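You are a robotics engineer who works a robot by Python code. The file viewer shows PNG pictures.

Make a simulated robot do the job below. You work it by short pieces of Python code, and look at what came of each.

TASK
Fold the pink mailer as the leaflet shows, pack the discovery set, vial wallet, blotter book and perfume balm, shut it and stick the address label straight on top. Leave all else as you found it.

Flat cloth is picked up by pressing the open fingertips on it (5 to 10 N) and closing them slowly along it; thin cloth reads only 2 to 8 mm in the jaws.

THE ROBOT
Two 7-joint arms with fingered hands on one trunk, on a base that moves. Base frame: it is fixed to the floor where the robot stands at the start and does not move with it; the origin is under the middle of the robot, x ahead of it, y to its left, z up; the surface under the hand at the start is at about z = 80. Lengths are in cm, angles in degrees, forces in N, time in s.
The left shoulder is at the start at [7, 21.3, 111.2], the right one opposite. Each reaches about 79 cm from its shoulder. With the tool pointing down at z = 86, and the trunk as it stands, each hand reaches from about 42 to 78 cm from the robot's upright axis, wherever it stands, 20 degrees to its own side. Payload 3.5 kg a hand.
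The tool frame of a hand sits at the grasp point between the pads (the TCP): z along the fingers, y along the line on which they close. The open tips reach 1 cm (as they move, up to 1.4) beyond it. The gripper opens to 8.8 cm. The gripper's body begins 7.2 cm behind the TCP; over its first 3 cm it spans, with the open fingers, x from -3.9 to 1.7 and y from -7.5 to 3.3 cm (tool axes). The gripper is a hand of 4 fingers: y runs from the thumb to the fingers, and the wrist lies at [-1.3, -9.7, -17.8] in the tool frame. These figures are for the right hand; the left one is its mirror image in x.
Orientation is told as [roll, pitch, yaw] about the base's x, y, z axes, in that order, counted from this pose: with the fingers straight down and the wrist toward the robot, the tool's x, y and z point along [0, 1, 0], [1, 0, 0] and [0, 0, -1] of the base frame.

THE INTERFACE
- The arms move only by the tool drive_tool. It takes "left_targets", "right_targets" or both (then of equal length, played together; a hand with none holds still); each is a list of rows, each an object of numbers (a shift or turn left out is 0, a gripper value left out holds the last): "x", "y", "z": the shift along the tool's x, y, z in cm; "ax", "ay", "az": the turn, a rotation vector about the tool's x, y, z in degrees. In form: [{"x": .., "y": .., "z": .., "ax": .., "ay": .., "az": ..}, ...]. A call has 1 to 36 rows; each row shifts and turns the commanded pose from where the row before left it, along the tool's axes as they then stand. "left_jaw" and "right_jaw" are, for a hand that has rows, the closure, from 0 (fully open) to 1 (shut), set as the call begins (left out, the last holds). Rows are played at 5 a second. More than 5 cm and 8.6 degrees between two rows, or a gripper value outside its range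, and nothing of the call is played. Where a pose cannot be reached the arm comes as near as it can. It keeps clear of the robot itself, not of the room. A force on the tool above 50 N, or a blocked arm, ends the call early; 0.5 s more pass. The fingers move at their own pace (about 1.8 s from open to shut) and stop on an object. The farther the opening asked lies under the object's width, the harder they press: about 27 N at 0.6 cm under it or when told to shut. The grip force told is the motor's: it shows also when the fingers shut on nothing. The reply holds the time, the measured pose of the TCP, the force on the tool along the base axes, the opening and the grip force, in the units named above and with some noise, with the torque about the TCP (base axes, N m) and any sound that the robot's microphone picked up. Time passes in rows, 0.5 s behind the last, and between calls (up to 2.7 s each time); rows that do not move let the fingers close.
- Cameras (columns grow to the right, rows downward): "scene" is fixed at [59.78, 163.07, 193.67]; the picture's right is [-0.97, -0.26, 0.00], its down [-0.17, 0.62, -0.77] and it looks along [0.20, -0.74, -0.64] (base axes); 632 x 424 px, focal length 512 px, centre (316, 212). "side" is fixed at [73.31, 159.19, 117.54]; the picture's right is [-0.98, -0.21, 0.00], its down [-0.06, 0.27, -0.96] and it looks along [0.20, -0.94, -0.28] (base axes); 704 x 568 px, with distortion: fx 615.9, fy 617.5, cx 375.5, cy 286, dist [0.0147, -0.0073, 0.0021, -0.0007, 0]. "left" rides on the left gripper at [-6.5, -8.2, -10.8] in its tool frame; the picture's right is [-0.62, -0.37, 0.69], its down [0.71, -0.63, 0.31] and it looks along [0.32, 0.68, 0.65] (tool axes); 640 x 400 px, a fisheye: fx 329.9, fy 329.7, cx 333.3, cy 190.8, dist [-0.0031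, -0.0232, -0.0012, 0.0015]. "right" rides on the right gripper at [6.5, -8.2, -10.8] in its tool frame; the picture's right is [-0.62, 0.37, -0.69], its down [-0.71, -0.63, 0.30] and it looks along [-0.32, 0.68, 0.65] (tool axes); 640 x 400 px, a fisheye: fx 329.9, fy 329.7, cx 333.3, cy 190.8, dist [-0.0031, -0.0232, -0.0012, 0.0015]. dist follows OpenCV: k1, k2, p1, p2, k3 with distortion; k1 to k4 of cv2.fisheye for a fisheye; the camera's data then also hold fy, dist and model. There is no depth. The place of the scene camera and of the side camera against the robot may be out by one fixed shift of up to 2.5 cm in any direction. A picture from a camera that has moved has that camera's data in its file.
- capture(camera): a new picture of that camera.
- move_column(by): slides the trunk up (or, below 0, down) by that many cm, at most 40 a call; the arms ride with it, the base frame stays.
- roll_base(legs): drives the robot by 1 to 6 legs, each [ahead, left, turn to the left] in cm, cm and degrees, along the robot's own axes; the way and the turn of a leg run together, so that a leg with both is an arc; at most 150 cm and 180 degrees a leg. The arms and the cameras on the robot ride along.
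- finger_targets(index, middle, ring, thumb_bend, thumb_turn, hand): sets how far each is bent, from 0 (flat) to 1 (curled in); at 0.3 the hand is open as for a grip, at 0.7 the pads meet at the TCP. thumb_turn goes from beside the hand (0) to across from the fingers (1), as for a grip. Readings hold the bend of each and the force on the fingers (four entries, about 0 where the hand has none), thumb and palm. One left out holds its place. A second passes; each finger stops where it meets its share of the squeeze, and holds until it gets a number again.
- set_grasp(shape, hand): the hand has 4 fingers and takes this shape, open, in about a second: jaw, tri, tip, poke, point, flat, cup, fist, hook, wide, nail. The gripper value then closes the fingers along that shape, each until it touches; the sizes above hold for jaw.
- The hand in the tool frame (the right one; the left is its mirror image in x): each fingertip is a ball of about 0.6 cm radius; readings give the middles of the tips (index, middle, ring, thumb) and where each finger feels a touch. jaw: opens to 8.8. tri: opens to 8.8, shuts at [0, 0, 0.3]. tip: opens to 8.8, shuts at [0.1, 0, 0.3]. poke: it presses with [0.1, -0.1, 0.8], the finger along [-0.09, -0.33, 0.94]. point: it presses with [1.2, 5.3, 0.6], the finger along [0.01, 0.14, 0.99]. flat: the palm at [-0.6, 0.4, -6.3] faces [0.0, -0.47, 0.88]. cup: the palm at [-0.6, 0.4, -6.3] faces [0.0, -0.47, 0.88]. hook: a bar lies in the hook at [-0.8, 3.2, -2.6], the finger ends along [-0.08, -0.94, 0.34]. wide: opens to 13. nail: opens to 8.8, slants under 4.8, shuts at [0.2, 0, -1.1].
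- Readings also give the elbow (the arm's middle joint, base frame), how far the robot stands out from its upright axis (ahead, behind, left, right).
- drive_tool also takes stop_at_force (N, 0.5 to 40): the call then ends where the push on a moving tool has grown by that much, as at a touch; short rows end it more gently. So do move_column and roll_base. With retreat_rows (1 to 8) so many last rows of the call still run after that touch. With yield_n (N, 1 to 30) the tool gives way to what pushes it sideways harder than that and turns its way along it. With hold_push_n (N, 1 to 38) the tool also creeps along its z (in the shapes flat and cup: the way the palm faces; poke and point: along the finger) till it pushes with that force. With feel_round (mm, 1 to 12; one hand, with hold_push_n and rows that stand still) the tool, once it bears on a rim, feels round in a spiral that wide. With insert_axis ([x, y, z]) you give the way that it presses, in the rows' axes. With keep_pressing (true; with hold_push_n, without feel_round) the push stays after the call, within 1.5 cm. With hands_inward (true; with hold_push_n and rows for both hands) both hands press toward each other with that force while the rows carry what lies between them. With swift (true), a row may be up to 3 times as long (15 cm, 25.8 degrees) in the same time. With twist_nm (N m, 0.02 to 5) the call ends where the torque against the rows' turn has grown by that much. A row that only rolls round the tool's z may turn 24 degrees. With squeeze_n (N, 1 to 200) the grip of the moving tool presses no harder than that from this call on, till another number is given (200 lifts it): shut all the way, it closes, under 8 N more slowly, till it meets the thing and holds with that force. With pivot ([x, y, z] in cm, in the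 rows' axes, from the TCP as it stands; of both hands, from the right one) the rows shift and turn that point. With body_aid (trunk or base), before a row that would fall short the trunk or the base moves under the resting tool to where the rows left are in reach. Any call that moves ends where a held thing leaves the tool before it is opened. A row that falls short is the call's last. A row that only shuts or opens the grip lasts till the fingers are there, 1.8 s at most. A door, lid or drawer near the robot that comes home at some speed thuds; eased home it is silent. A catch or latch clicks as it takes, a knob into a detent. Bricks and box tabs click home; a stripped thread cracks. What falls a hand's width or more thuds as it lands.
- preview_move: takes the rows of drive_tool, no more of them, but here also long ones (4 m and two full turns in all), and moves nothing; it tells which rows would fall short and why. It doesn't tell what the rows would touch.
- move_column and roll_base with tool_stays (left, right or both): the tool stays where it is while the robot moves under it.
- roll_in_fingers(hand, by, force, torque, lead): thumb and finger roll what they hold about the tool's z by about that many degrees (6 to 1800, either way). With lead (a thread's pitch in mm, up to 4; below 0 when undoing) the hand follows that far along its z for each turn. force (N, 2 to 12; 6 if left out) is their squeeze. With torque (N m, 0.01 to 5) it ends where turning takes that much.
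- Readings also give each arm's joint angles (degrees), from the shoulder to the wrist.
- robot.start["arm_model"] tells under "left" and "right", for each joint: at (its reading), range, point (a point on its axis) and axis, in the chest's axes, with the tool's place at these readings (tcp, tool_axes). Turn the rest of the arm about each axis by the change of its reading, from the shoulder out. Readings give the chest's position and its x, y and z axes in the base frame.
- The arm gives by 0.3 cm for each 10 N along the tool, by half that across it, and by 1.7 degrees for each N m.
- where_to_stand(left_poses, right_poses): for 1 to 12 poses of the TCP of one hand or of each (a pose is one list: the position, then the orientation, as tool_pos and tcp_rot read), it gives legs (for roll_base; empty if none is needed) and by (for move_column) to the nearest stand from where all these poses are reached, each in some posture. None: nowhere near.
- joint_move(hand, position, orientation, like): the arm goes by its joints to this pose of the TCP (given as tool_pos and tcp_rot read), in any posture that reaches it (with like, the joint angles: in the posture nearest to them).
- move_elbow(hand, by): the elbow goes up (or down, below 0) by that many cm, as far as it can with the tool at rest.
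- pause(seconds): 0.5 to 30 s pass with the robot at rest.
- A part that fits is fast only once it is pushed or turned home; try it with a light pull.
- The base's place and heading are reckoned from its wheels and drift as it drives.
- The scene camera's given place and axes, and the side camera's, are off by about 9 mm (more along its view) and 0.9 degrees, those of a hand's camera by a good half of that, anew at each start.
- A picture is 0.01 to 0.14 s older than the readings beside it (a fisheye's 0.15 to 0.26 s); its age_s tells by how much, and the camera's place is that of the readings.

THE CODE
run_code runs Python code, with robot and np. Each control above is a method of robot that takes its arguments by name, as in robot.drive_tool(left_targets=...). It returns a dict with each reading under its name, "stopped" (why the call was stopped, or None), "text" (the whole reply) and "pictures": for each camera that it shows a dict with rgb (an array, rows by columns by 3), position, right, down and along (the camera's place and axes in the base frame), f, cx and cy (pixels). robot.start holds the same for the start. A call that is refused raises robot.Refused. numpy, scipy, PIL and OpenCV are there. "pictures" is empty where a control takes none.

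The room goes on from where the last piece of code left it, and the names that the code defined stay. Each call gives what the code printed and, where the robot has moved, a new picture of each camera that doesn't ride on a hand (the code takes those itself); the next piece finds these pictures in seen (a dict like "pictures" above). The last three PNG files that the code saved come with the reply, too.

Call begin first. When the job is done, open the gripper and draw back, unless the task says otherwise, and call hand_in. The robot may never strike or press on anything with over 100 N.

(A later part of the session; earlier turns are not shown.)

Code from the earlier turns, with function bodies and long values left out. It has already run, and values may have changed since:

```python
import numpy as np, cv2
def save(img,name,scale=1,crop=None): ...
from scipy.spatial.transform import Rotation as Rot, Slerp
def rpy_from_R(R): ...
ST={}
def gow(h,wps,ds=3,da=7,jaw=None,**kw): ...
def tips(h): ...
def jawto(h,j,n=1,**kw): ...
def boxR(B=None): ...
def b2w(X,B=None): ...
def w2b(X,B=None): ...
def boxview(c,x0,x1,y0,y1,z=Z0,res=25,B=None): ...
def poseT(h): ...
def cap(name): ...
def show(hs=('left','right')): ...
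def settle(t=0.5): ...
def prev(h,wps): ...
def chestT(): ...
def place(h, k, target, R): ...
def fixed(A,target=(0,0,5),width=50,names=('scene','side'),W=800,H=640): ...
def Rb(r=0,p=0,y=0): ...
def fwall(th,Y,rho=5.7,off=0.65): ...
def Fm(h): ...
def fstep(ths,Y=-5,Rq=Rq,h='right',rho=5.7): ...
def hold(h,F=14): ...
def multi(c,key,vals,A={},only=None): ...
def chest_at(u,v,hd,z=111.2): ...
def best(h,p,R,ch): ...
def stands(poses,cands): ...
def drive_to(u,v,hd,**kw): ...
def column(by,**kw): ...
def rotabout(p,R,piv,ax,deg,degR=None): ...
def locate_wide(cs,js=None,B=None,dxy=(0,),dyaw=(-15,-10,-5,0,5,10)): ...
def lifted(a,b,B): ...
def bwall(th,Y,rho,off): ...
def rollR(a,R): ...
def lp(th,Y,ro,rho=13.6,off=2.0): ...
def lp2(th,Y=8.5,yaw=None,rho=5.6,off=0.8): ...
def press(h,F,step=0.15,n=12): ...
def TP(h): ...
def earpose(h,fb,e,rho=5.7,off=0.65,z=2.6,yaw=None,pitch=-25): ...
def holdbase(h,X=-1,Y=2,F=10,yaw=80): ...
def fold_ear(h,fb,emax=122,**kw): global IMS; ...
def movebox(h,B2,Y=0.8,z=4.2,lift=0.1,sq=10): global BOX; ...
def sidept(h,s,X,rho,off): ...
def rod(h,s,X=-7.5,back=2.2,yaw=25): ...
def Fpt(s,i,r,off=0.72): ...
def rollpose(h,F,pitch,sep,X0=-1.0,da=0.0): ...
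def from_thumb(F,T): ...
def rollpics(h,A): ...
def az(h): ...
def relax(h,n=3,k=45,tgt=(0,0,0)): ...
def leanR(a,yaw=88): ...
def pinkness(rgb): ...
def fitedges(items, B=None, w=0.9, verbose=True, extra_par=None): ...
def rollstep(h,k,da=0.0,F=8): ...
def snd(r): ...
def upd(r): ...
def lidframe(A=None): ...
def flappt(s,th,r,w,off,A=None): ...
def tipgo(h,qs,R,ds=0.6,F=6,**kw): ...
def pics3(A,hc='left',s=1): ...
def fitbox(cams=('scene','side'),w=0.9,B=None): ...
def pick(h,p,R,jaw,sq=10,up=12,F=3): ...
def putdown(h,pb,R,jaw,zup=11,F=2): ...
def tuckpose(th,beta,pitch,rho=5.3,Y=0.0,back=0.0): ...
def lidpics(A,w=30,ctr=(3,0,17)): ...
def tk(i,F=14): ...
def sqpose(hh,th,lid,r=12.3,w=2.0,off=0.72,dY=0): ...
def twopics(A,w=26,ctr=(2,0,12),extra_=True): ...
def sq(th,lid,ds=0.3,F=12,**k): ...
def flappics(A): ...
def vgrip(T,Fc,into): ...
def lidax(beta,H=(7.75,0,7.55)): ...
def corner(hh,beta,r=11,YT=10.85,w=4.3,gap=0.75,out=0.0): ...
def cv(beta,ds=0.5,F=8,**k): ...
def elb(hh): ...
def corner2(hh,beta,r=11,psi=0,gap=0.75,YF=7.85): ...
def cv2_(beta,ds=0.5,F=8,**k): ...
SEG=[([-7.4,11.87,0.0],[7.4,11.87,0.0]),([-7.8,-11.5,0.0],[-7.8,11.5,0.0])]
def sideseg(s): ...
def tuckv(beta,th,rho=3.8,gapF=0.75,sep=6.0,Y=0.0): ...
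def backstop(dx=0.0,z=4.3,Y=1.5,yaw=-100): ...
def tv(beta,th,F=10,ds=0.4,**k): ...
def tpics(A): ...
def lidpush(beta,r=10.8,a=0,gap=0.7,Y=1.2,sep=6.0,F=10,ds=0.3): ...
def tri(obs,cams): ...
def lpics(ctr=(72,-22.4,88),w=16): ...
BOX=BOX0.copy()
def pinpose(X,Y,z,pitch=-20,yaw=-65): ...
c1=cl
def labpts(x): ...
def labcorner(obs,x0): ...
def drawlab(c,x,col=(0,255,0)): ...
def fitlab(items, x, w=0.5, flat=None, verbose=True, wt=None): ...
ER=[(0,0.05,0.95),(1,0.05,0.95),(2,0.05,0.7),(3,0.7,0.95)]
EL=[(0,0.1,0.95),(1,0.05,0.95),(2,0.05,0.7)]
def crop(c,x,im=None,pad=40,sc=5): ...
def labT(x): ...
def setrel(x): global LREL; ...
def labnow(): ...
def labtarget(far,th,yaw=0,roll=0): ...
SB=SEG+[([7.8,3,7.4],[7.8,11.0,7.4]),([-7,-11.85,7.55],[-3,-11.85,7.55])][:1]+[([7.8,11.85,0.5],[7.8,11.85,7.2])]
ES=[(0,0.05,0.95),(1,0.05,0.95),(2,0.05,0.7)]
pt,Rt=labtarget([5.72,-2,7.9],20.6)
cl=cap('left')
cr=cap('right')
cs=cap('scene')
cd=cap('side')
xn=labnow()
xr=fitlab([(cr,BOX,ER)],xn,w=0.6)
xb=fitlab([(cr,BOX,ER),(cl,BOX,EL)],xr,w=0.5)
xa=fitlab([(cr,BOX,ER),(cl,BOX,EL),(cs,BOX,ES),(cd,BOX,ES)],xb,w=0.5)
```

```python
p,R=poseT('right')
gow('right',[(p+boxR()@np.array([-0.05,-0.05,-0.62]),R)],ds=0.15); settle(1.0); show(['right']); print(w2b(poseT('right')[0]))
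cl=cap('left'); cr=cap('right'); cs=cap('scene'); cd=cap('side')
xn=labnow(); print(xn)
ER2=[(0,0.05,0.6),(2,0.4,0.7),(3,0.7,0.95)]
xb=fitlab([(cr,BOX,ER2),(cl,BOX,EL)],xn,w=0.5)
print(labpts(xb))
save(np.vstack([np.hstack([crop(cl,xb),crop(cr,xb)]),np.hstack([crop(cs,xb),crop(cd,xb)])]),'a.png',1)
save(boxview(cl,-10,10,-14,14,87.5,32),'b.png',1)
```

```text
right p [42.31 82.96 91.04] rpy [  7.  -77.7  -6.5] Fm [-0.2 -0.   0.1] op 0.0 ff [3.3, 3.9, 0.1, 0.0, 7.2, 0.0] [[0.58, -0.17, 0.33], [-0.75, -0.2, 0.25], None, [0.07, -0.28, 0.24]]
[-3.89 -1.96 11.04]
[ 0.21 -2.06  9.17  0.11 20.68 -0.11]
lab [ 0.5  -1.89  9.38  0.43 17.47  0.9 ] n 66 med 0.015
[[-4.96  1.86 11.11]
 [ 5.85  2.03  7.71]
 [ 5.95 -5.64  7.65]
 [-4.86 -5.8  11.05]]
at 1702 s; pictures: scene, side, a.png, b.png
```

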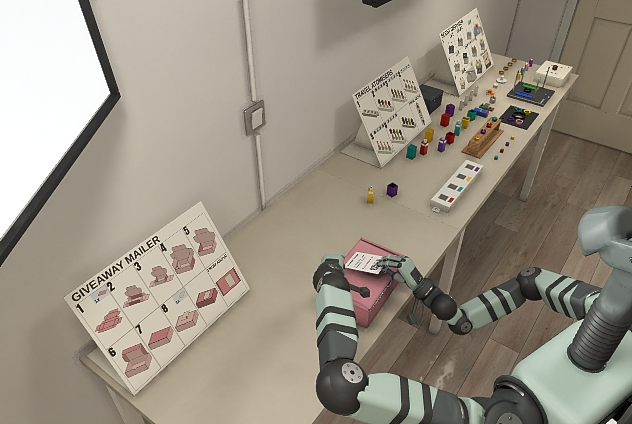

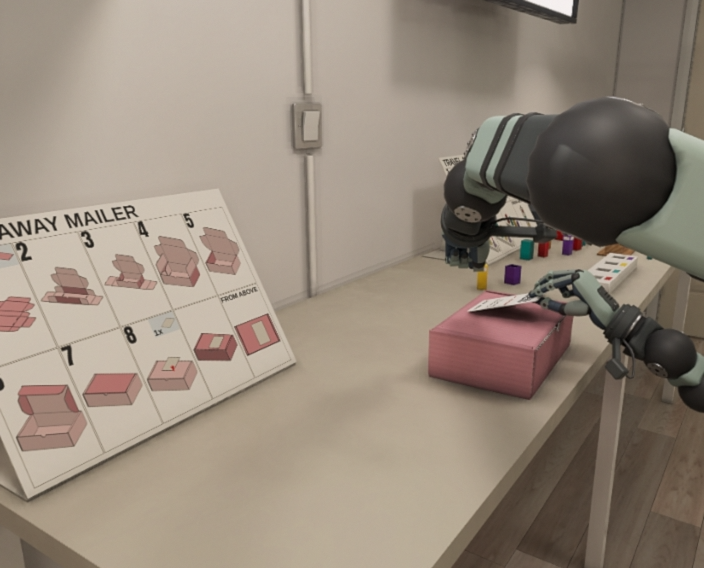

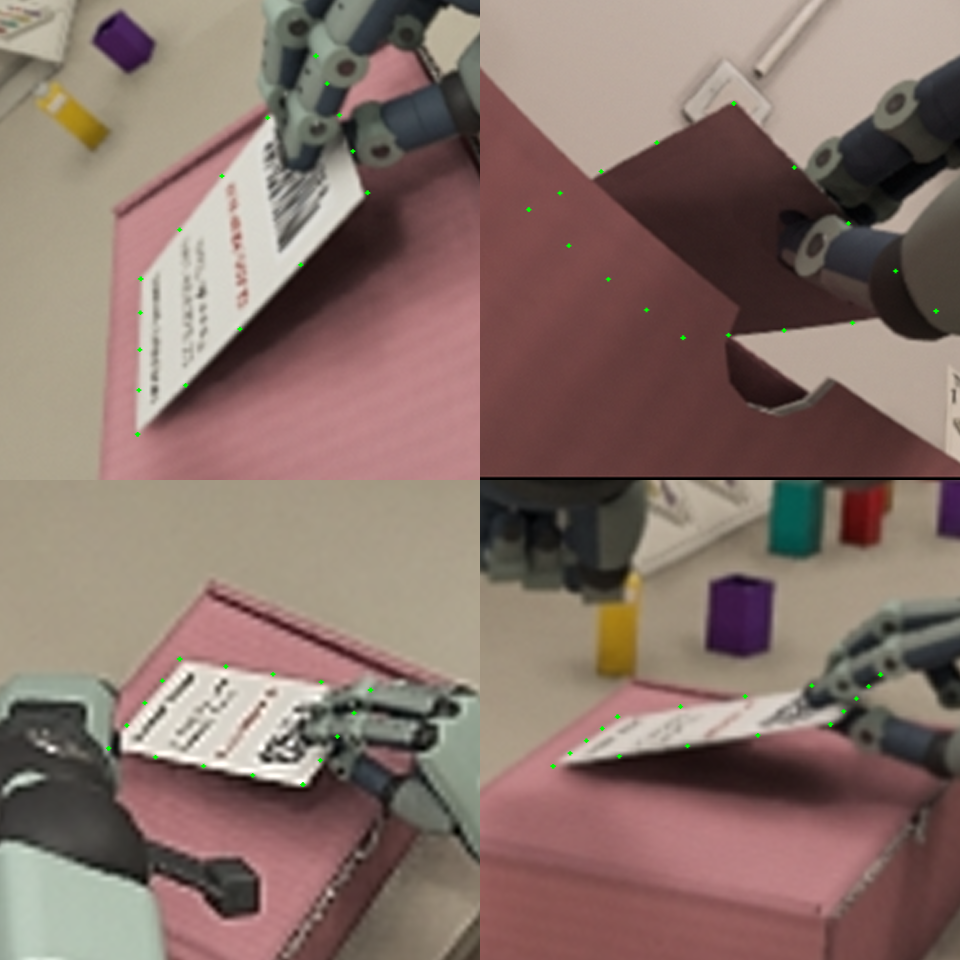

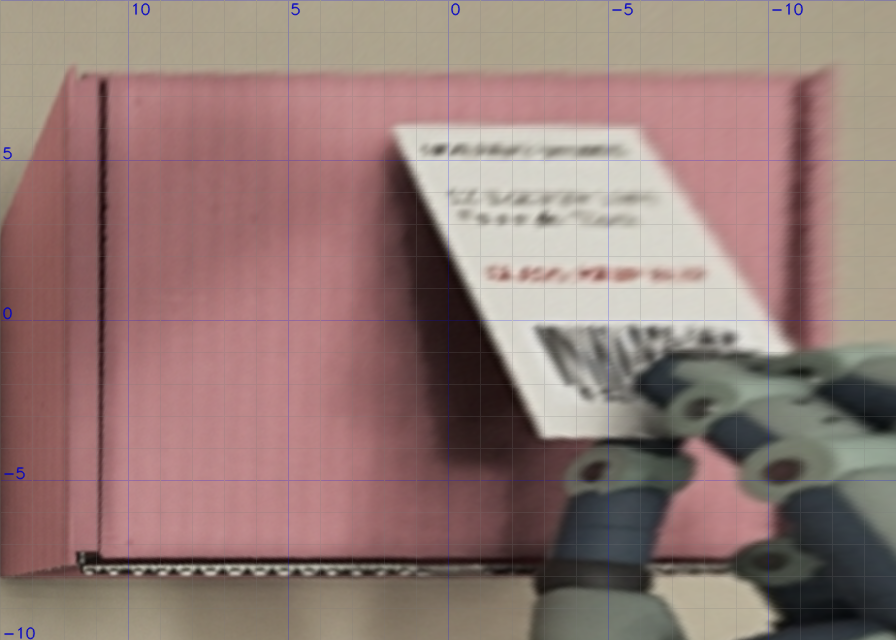

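```python
PIN=np.array([0,-0.2,0.25])
p0,R0=poseT('right'); q0=w2b(p0+R0@PIN); print(q0)
def pinchpose(q,dp): 
    R=boxR()@Rot.from_euler('y',dp,degrees=True).as_matrix()@boxR().T@R0
    return place('right',PIN,b2w(q),R),R
W=[pinchpose([q0[0]-0.3,q0[1],10.55],4),pinchpose([q0[0]-0.45,q0[1],10.1],11)]
print(rpy_from_R(W[-1][1]),prev('right',W))
gow('right',W,ds=0.2,da=1.2); settle(1.0); show(['right']); print(w2b(tips('right')))
cl=cap('left'); cr=cap('right'); cs=cap('scene'); cd=cap('side')
xb=fitlab([(cr,BOX,ER2),(cl,BOX,EL)],xb+[-0.3,0,-0.35,0,-3.7,0],w=0.6)
print(labpts(xb))
save(np.vstack([np.hstack([crop(cl,xb),crop(cr,xb)]),np.hstack([crop(cs,xb),crop(cd,xb)])]),'a.png',1)
save(boxview(cl,-10,10,-14,14,87.5,32),'b.png',1)
```

```text
[-3.69 -1.97 10.79]
PREV every row is in reach
[  2.23 -66.79  -1.91] True
right p [41.93 82.91 90.47] rpy [  2.1 -67.   -1.9] Fm [-0.1 -0.  -0.3] op 0.0 ff [3.7, 4.2, 0.0, 0.0, 7.7, 0.0] [[0.62, -0.2, 0.38], [-0.7, -0.11, 0.25], None, [-0.02, -0.28, 0.2]]
[[-3.91 -1.41 10.53]
 [-3.91 -2.81 10.56]
 [-9.56 -3.83 12.29]
 [-4.33 -1.91  9.82]]
lab [-0.36 -2.06  9.11  1.12 13.85 -1.29] n 66 med 0.008
[[-5.76  1.9  10.54]
 [ 5.24  1.65  7.82]
 [ 5.03 -6.01  7.68]
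 [-5.96 -5.77 10.39]]
at 1705 s; pictures: scene, side, a.png, b.png
```

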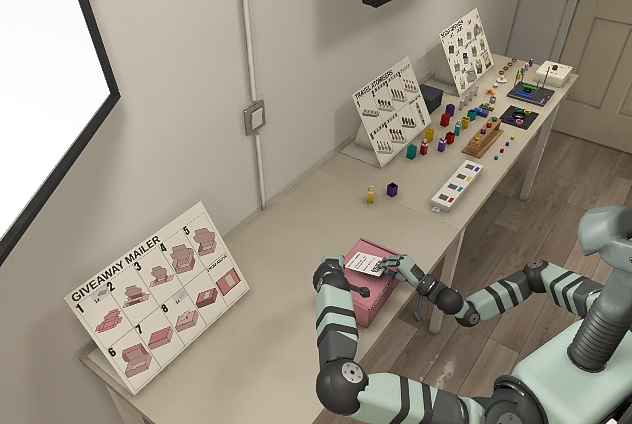

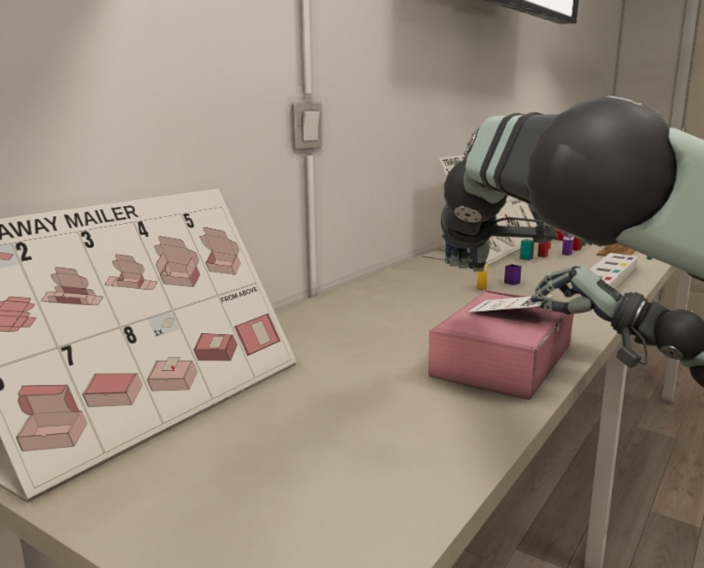

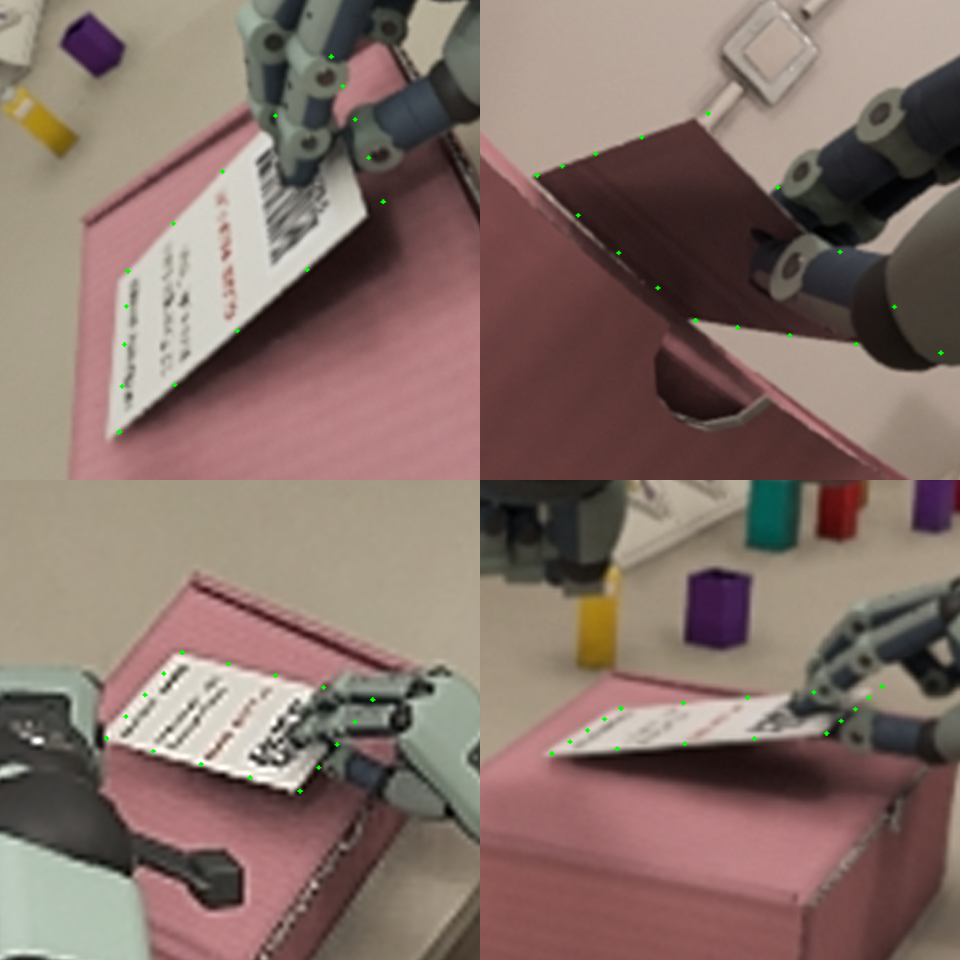

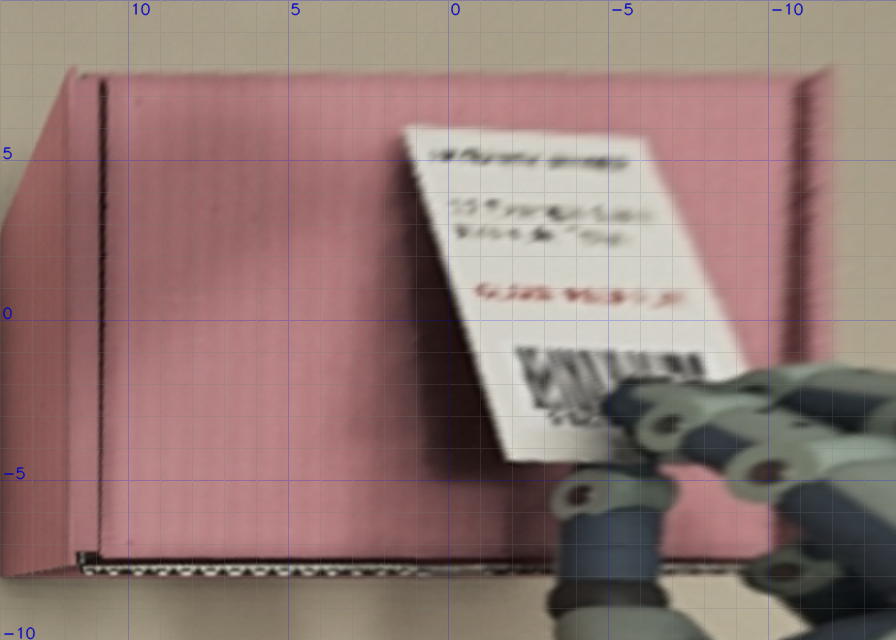

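```python
xb=fitlab([(cr,BOX,ER2+[(0,0.6,0.95)]),(cl,BOX,EL+[(3,0.8,0.97)])],[0.2,-2.1,9.1,1,13.8,-1.5],w=0.35)
print(labpts(xb))
save(np.hstack([crop(cl,xb),crop(cr,xb)]),'a.png',1.3)
```

```text
lab [ 0.23 -2.07  8.98  1.18 13.75 -1.13] n 77 med 0.008
[[-5.17  1.88 10.4 ]
 [ 5.83  1.66  7.71]
 [ 5.64 -6.01  7.55]
 [-5.36 -5.79 10.25]]
at 1705 s; pictures: a.png
```

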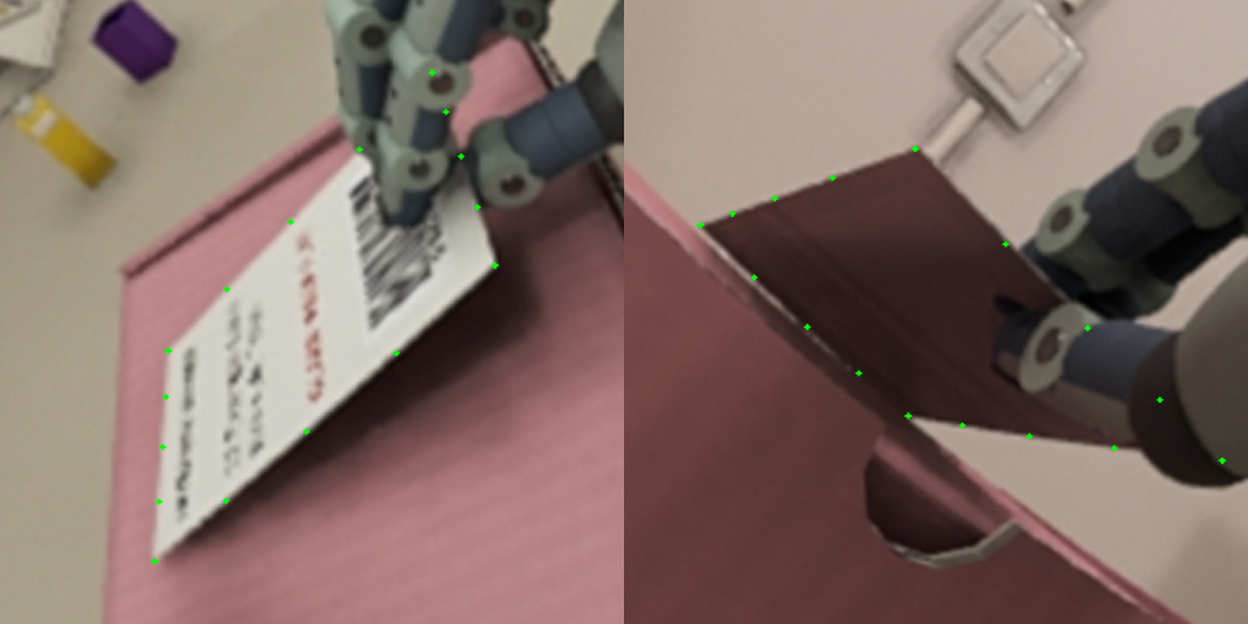

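```python
def tweak(dyaw=0,droll=0,dpitch=0,d=(0,0,0),th=13.7):
    p,R=poseT('right'); q=p+R@PIN
    ax=np.array([np.cos(np.radians(th)),0,-np.sin(np.radians(th))])
    D=Rot.from_euler('z',dyaw,degrees=True).as_matrix()@Rot.from_rotvec(ax*droll,degrees=True).as_matrix()@Rot.from_euler('y',dpitch,degrees=True).as_matrix()
    R2=boxR()@D@boxR().T@R
    return gow('right',[(place('right',PIN,q+boxR()@np.array(d,float),R2),R2)],ds=0.15,da=0.6)
tweak(1.3,-2.0,0,(0.02,0,-0.1)); settle(1.0); show(['right'])
cl=cap('left'); cr=cap('right')
E_R=ER2+[(0,0.6,0.95)]; E_L=EL+[(3,0.8,0.97)]
xb=fitlab([(cr,BOX,E_R),(cl,BOX,E_L)],xb+[0,0.1,-0.05,-1,0,1.2],w=0.35)
print(labpts(xb))
save(np.hstack([crop(cl,xb),crop(cr,xb)]),'a.png',1.3)
save(boxview(cl,-10,10,-14,14,87.5,32),'b.png',1)
```

```text
right p [41.86 83.02 90.36] rpy [ -1.9 -66.9   3.9] Fm [-0.2  0.1  0.4] op 0.0 ff [4.1, 4.1, 0.0, 0.0, 8.1, 0.0] [[0.68, -0.16, 0.34], [-0.71, -0.23, 0.35], None, [-0.01, -0.28, 0.12]]
lab [ 0.22 -1.93  8.95  0.02 13.8  -0.71] n 77 med 0.009
[[-5.24  1.97 10.3 ]
 [ 5.76  1.83  7.6 ]
 [ 5.67 -5.84  7.59]
 [-5.33 -5.7  10.3 ]]
at 1708 s; pictures: scene, side, a.png, b.png
```

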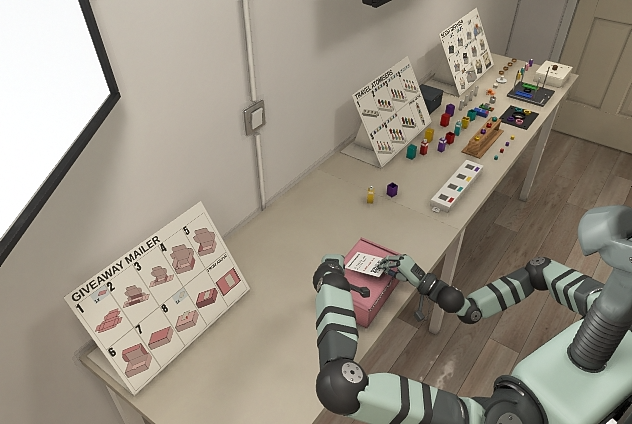

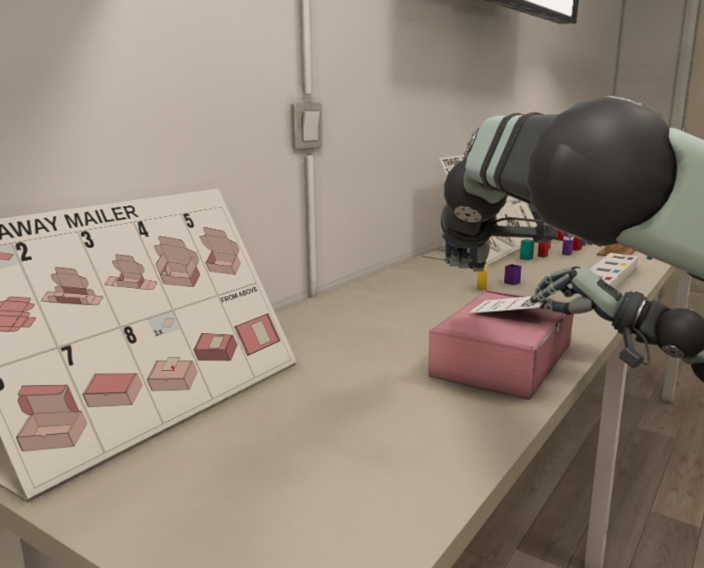

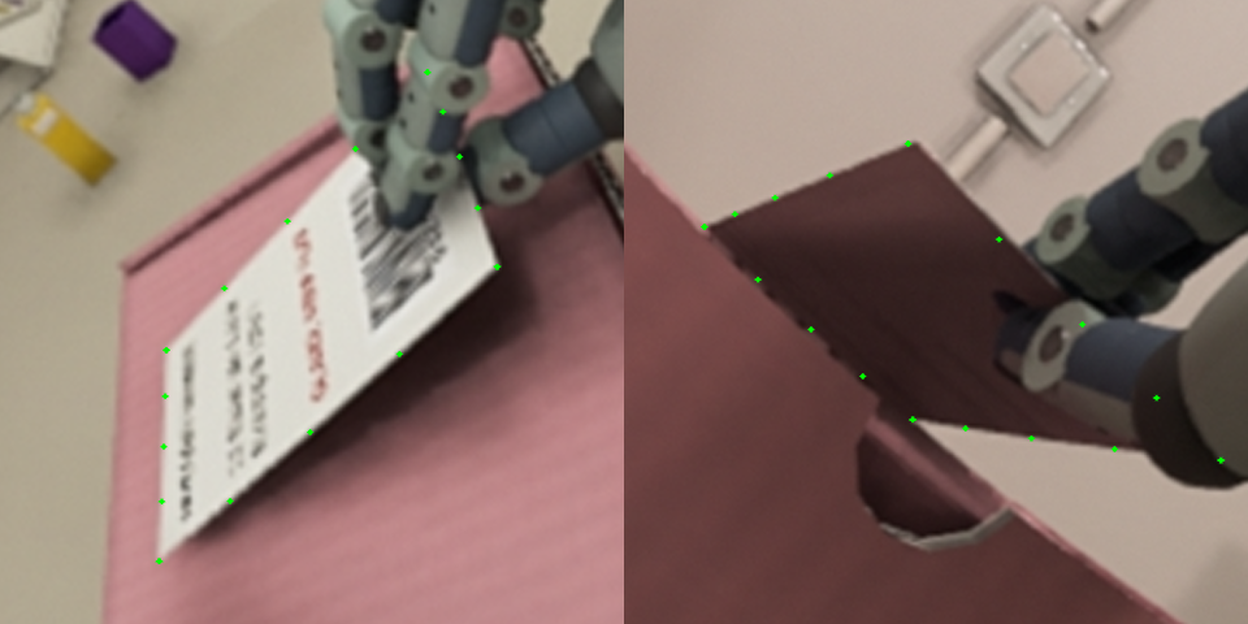

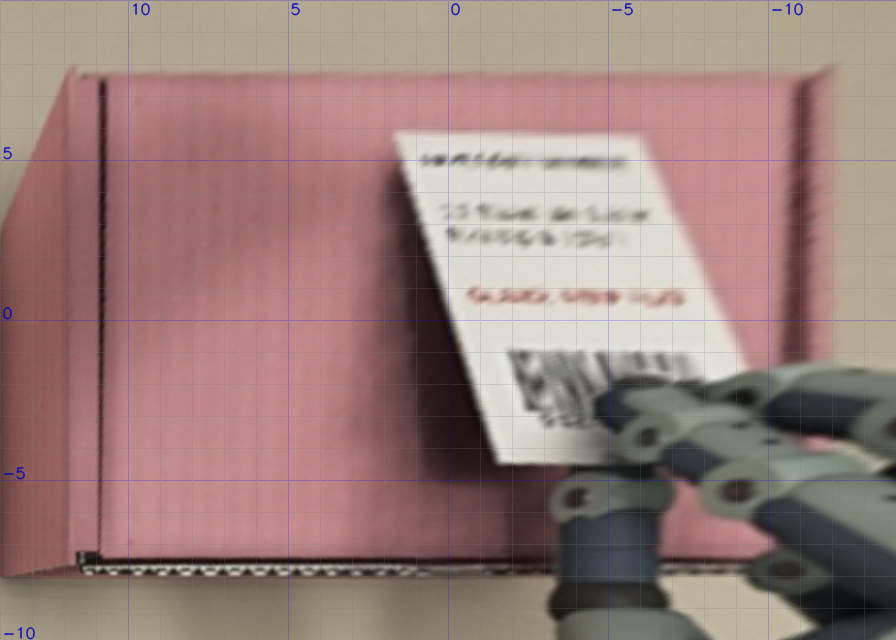

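```python
tweak(0.9,0,0,(0.0,-0.05,0)); settle(1.0); show(['right'])
cl=cap('left'); cr=cap('right')
xb=fitlab([(cr,BOX,E_R),(cl,BOX,E_L)],xb+[0,0.0,0,0,0,0.6],w=0.35)
print(labpts(xb))
save(boxview(cl,-10,10,-14,14,87.5,32),'b.png',1)
W=[pinpose(4.7,2,14,-15,-66),pinpose(4.7,-2,10.2,-15,-70)]
if prev('left',W): gow('left',W,ds=1.2)
settle(); show(['left']); print(w2b(tips('left')))
cl2=cap('left'); cr2=cap('right')
save(np.vstack([cl2['rgb'],cr2['rgb']]),'a.png',1.5)
```

```text
right p [41.88 82.94 90.3 ] rpy [ -2.5 -67.    5.1] Fm [-0.   0.4  0.2] op 0.0 ff [4.2, 4.1, 0.0, 0.0, 8.0, 0.1] [[0.7, -0.22, 0.41], [-0.69, -0.23, 0.28], None, [-0.01, -0.27, 0.04]]
lab [ 0.29 -2.13  8.82 -0.15 13.32 -0.8 ] n 76 med 0.011
[[-5.17  1.78 10.11]
 [ 5.86  1.63  7.5 ]
 [ 5.76 -6.04  7.52]
 [-5.27 -5.89 10.13]]
PREV every row is in reach
left p [49.94 88.49 88.55] rpy [  0.1 -14.9 -66.4] Fm [ 0.1 -0.2 -0.3] op 0.0 ff [0.0, 0.1, 0.0, 0.0, 0.0, 0.1] 
[[ 4.65 -2.09  9.84]
 [ 4.16  5.04 13.07]
 [ 5.33  5.87 13.5 ]
 [ 3.29  0.76 11.34]]
at 1713 s; pictures: scene, side, b.png, a.png
```

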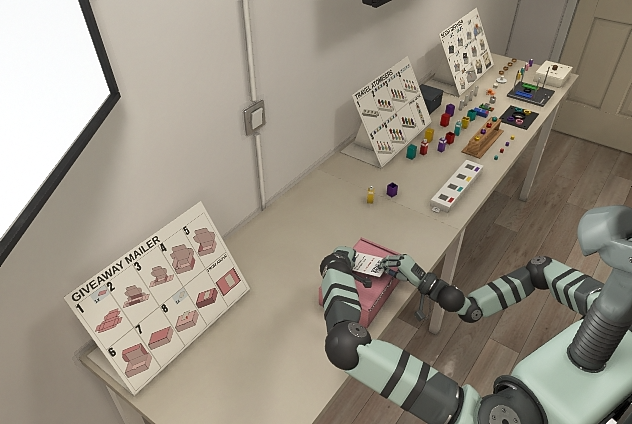

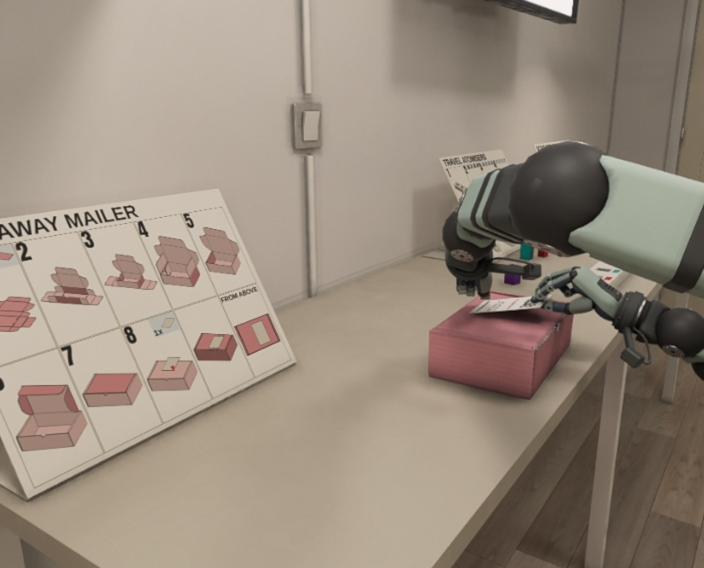

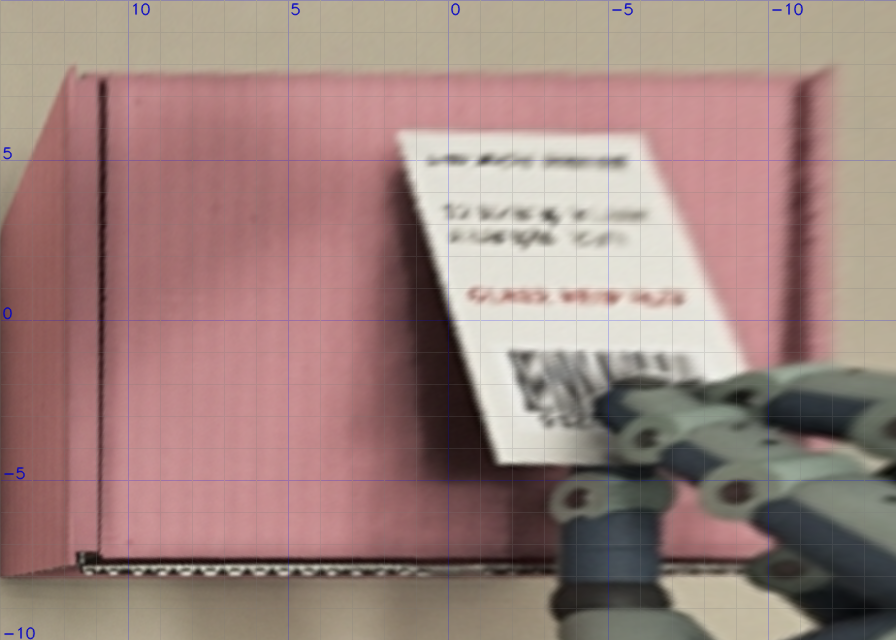

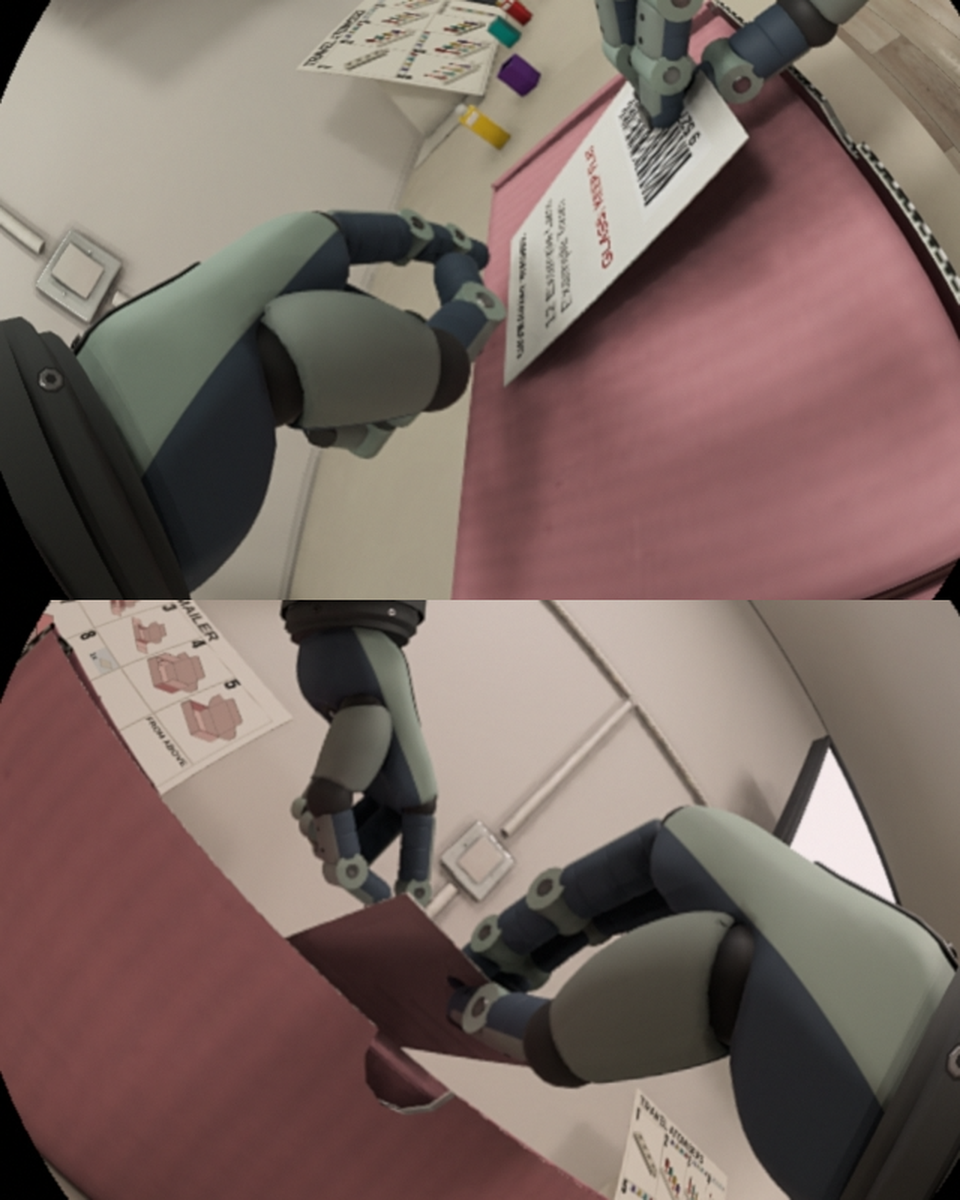

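```python
tweak(0,0,0,(0.0,-0.12,0))
p,R=poseT('left'); gow('left',[(p+boxR()@np.array([0.1,0,-0.9]),R)],ds=0.3); settle()
for i in range(10):
    ff=ST['left_finger_forces'] if 'left_finger_forces' in ST else None
    f=Fm('left'); 
    print(w2b(tips('left'))[0],f.round(1)); 
    if f[2]>1.5: break
    upd(robot.drive_tool(left_targets=[dict(zip('xyz',map(float,poseT('left')[1].T@np.array([0,0,-0.12]))))])); settle()
show(['left','right'])
cl=cap('left'); cr=cap('right')
xb=fitlab([(cr,BOX,[(0,0.05,0.8),(2,0.4,0.7),(3,0.7,0.95)]),(cl,BOX,[(0,0.05,0.9),(2,0.3,0.7),(3,0.75,0.97),(1,0.03,0.3)])],xb,w=0.3)
print(labpts(xb))
save(np.hstack([crop(cl,xb),crop(cr,xb)]),'a.png',1.3)
```

```text
[ 4.86 -2.1   9.23] [-0.4 -0.   0.1]
[ 4.86 -2.03  9.  ] [ 0.1  0.1 -0.1]
[ 4.86 -2.06  8.85] [ 0.  -0.5 -0.1]
[ 4.9  -2.09  8.69] [ 0.4 -0.4  0.1]
[ 4.82 -2.1   8.56] [-0.1  0.3 -0.1]
[ 4.87 -2.05  8.43] [-0.5  0.1  0.4]
[ 4.89 -2.1   8.42] [ 0.2 -0.2  0.1]
[ 4.78 -2.09  8.16] [-0.1  0.1  0.5]
[ 4.98 -2.14  8.34] [ 0.  -0.1  0.9]
[ 4.94 -2.25  8.14] [0.9 0.6 2. ]
left p [50.14 88.38 86.77] rpy [  0.5 -15.2 -66.7] Fm [0.9 0.6 2. ] op 0.0 ff [2.5, 0.0, 0.1, 0.0, 0.0, 0.0] [[-1.21, 5.2, 0.39], None, None, None]
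right p [42.03 82.8  90.34] rpy [ -2.6 -67.    5.3] Fm [ 0.2 -0.2 -0.2] op 0.0 ff [3.1, 4.8, 0.0, 0.1, 8.0, 0.0] [[0.66, -0.11, 0.28], [-0.59, -0.26, 0.3], None, [0.1, -0.15, 0.08]]
lab [ 0.07 -1.95  8.87 -0.26 14.63  0.95] n 58 med 0.018
[[-5.48  1.79 10.29]
 [ 5.49  1.97  7.43]
 [ 5.62 -5.7   7.46]
 [-5.34 -5.88 10.32]]
at 1724 s; pictures: scene, side, a.png
```

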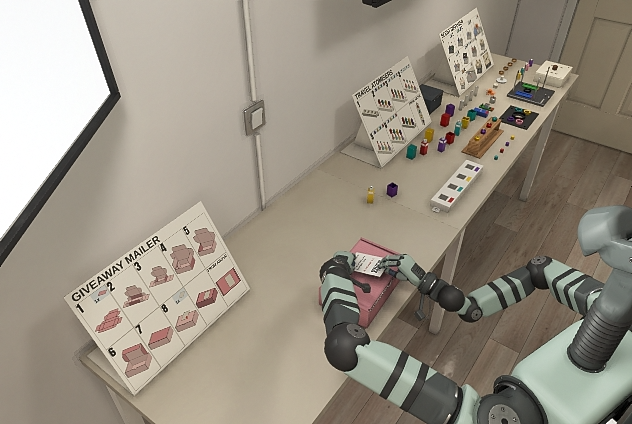

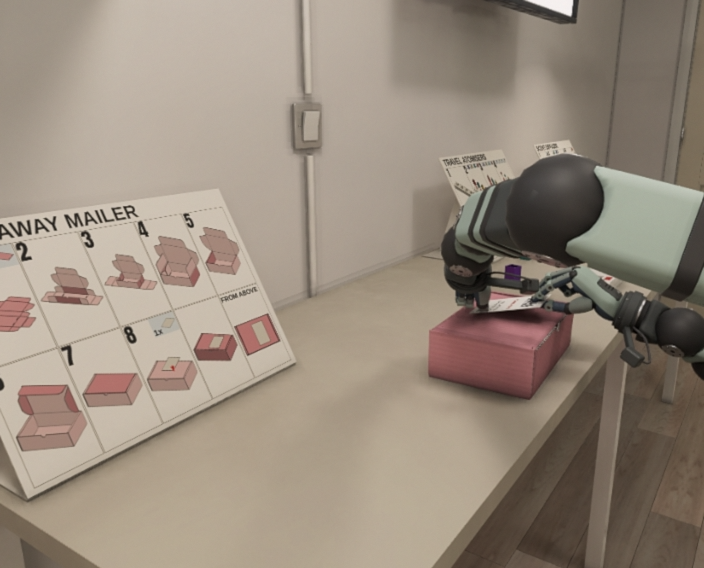

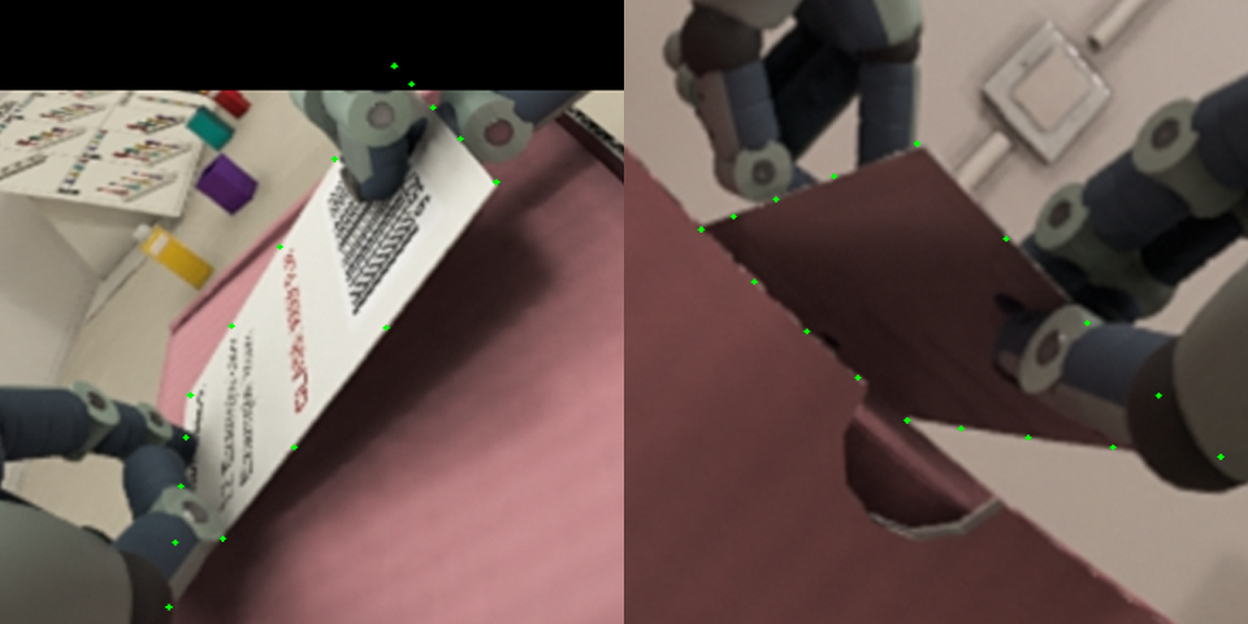

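```python
jawto('right',0.9,3); settle(); show(['left','right']); print(w2b(tips('right')))
p,R=poseT('right')
r=gow('right',[(p+boxR()@np.array([-1.0,0,0.0]),R)],ds=0.15); settle(); show(['left','right'])
cl=cap('left'); cr=cap('right')
save(np.vstack([cl['rgb'],cr['rgb']]),'a.png',1.5)
```

```text
left p [50.13 88.41 86.77] rpy [  0.5 -15.2 -66.7] Fm [ 0.7 -0.2  2.3] op 0.0 ff [2.6, 0.0, 0.0, 0.0, 0.1, 0.1] [[-1.16, 5.11, 0.34], None, None, None]
right p [42.03 82.8  90.34] rpy [ -2.5 -66.9   5.2] Fm [ 0.2 -0.2 -0.5] op 0.83 ff [0.1, 0.0, 0.1, 0.0, 0.2, 0.1] 
[[-3.6  -1.38 10.9 ]
 [-3.69 -2.65 10.86]
 [-9.36 -4.14 12.24]
 [-4.41 -2.12  9.24]]
left p [50.13 88.41 86.76] rpy [  0.5 -15.2 -66.7] Fm [ 0.7 -0.4  2.4] op 0.0 ff [2.6, 0.1, 0.0, 0.1, 0.0, 0.0] [[-1.17, 5.06, 0.4], None, None, None]
right p [41.07 82.64 90.34] rpy [ -2.5 -67.    5.2] Fm [-0.  -0.7  0.2] op 0.83 ff [0.0, 0.0, 0.0, 0.1, 0.2, 0.0]
at 1729 s; pictures: scene, side, a.png
```

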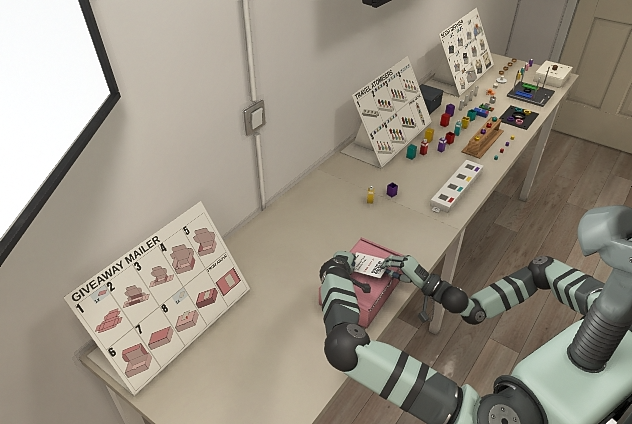

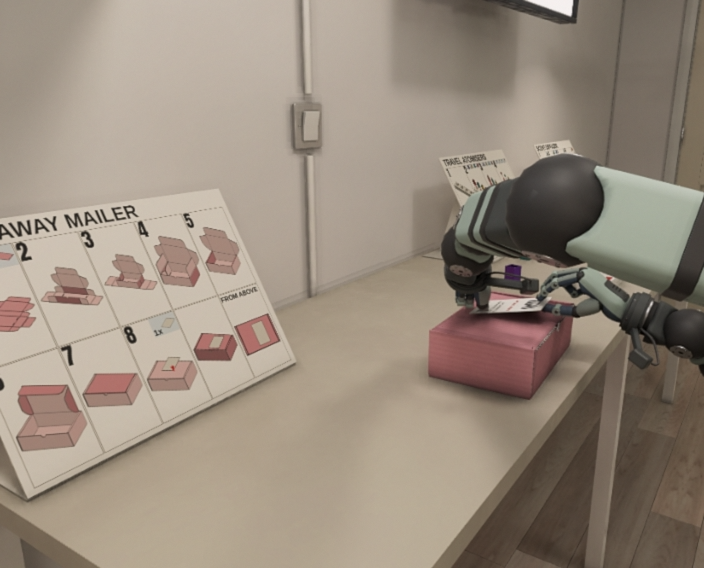

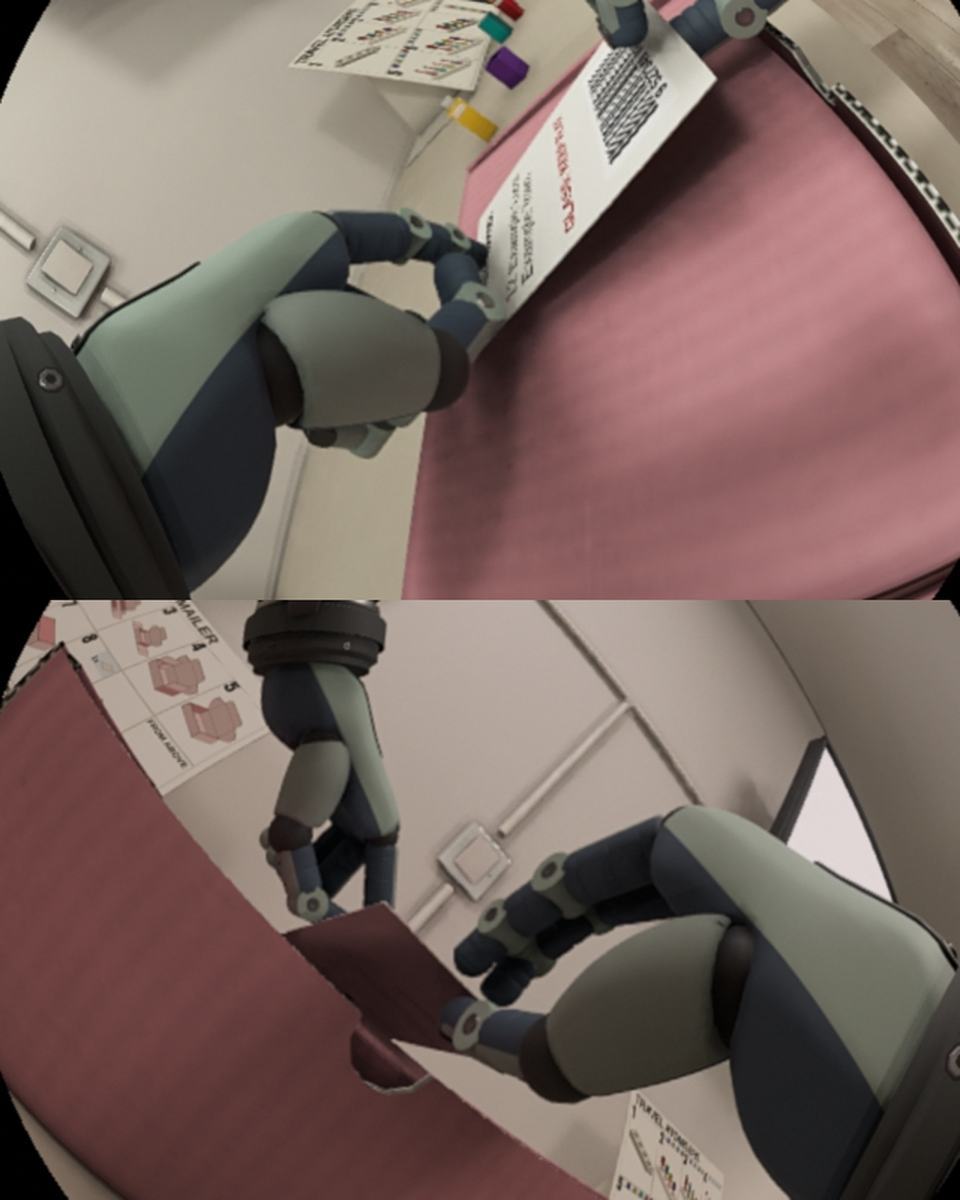

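```python
p,R=poseT('right')
r=gow('right',[(p+boxR()@np.array([-0.5,0,-0.25]),R),(p+boxR()@np.array([-1.5,0,-0.25]),R),(p+boxR()@np.array([-3,0,0.5]),R)],ds=0.15); settle(); show(['left','right'])
cl=cap('left'); cr=cap('right')
save(np.vstack([cl['rgb'],cr['rgb']]),'a.png',1.5)
save(boxview(cl,-10,10,-14,14,87.5,32),'b.png',1)
```

```text
left p [50.03 88.47 86.81] rpy [  0.5 -15.  -66.9] Fm [-0.2  0.3  0.4] op 0.0 ff [0.3, 0.1, 0.0, 0.0, 0.1, 0.0] 
right p [38.06 82.6  90.88] rpy [ -2.5 -67.    5.2] Fm [-0.3 -0.2  0.1] op 0.66 ff [0.0, 0.1, 0.1, 0.1, 0.1, 0.1]
at 1734 s; pictures: scene, side, a.png, b.png
```

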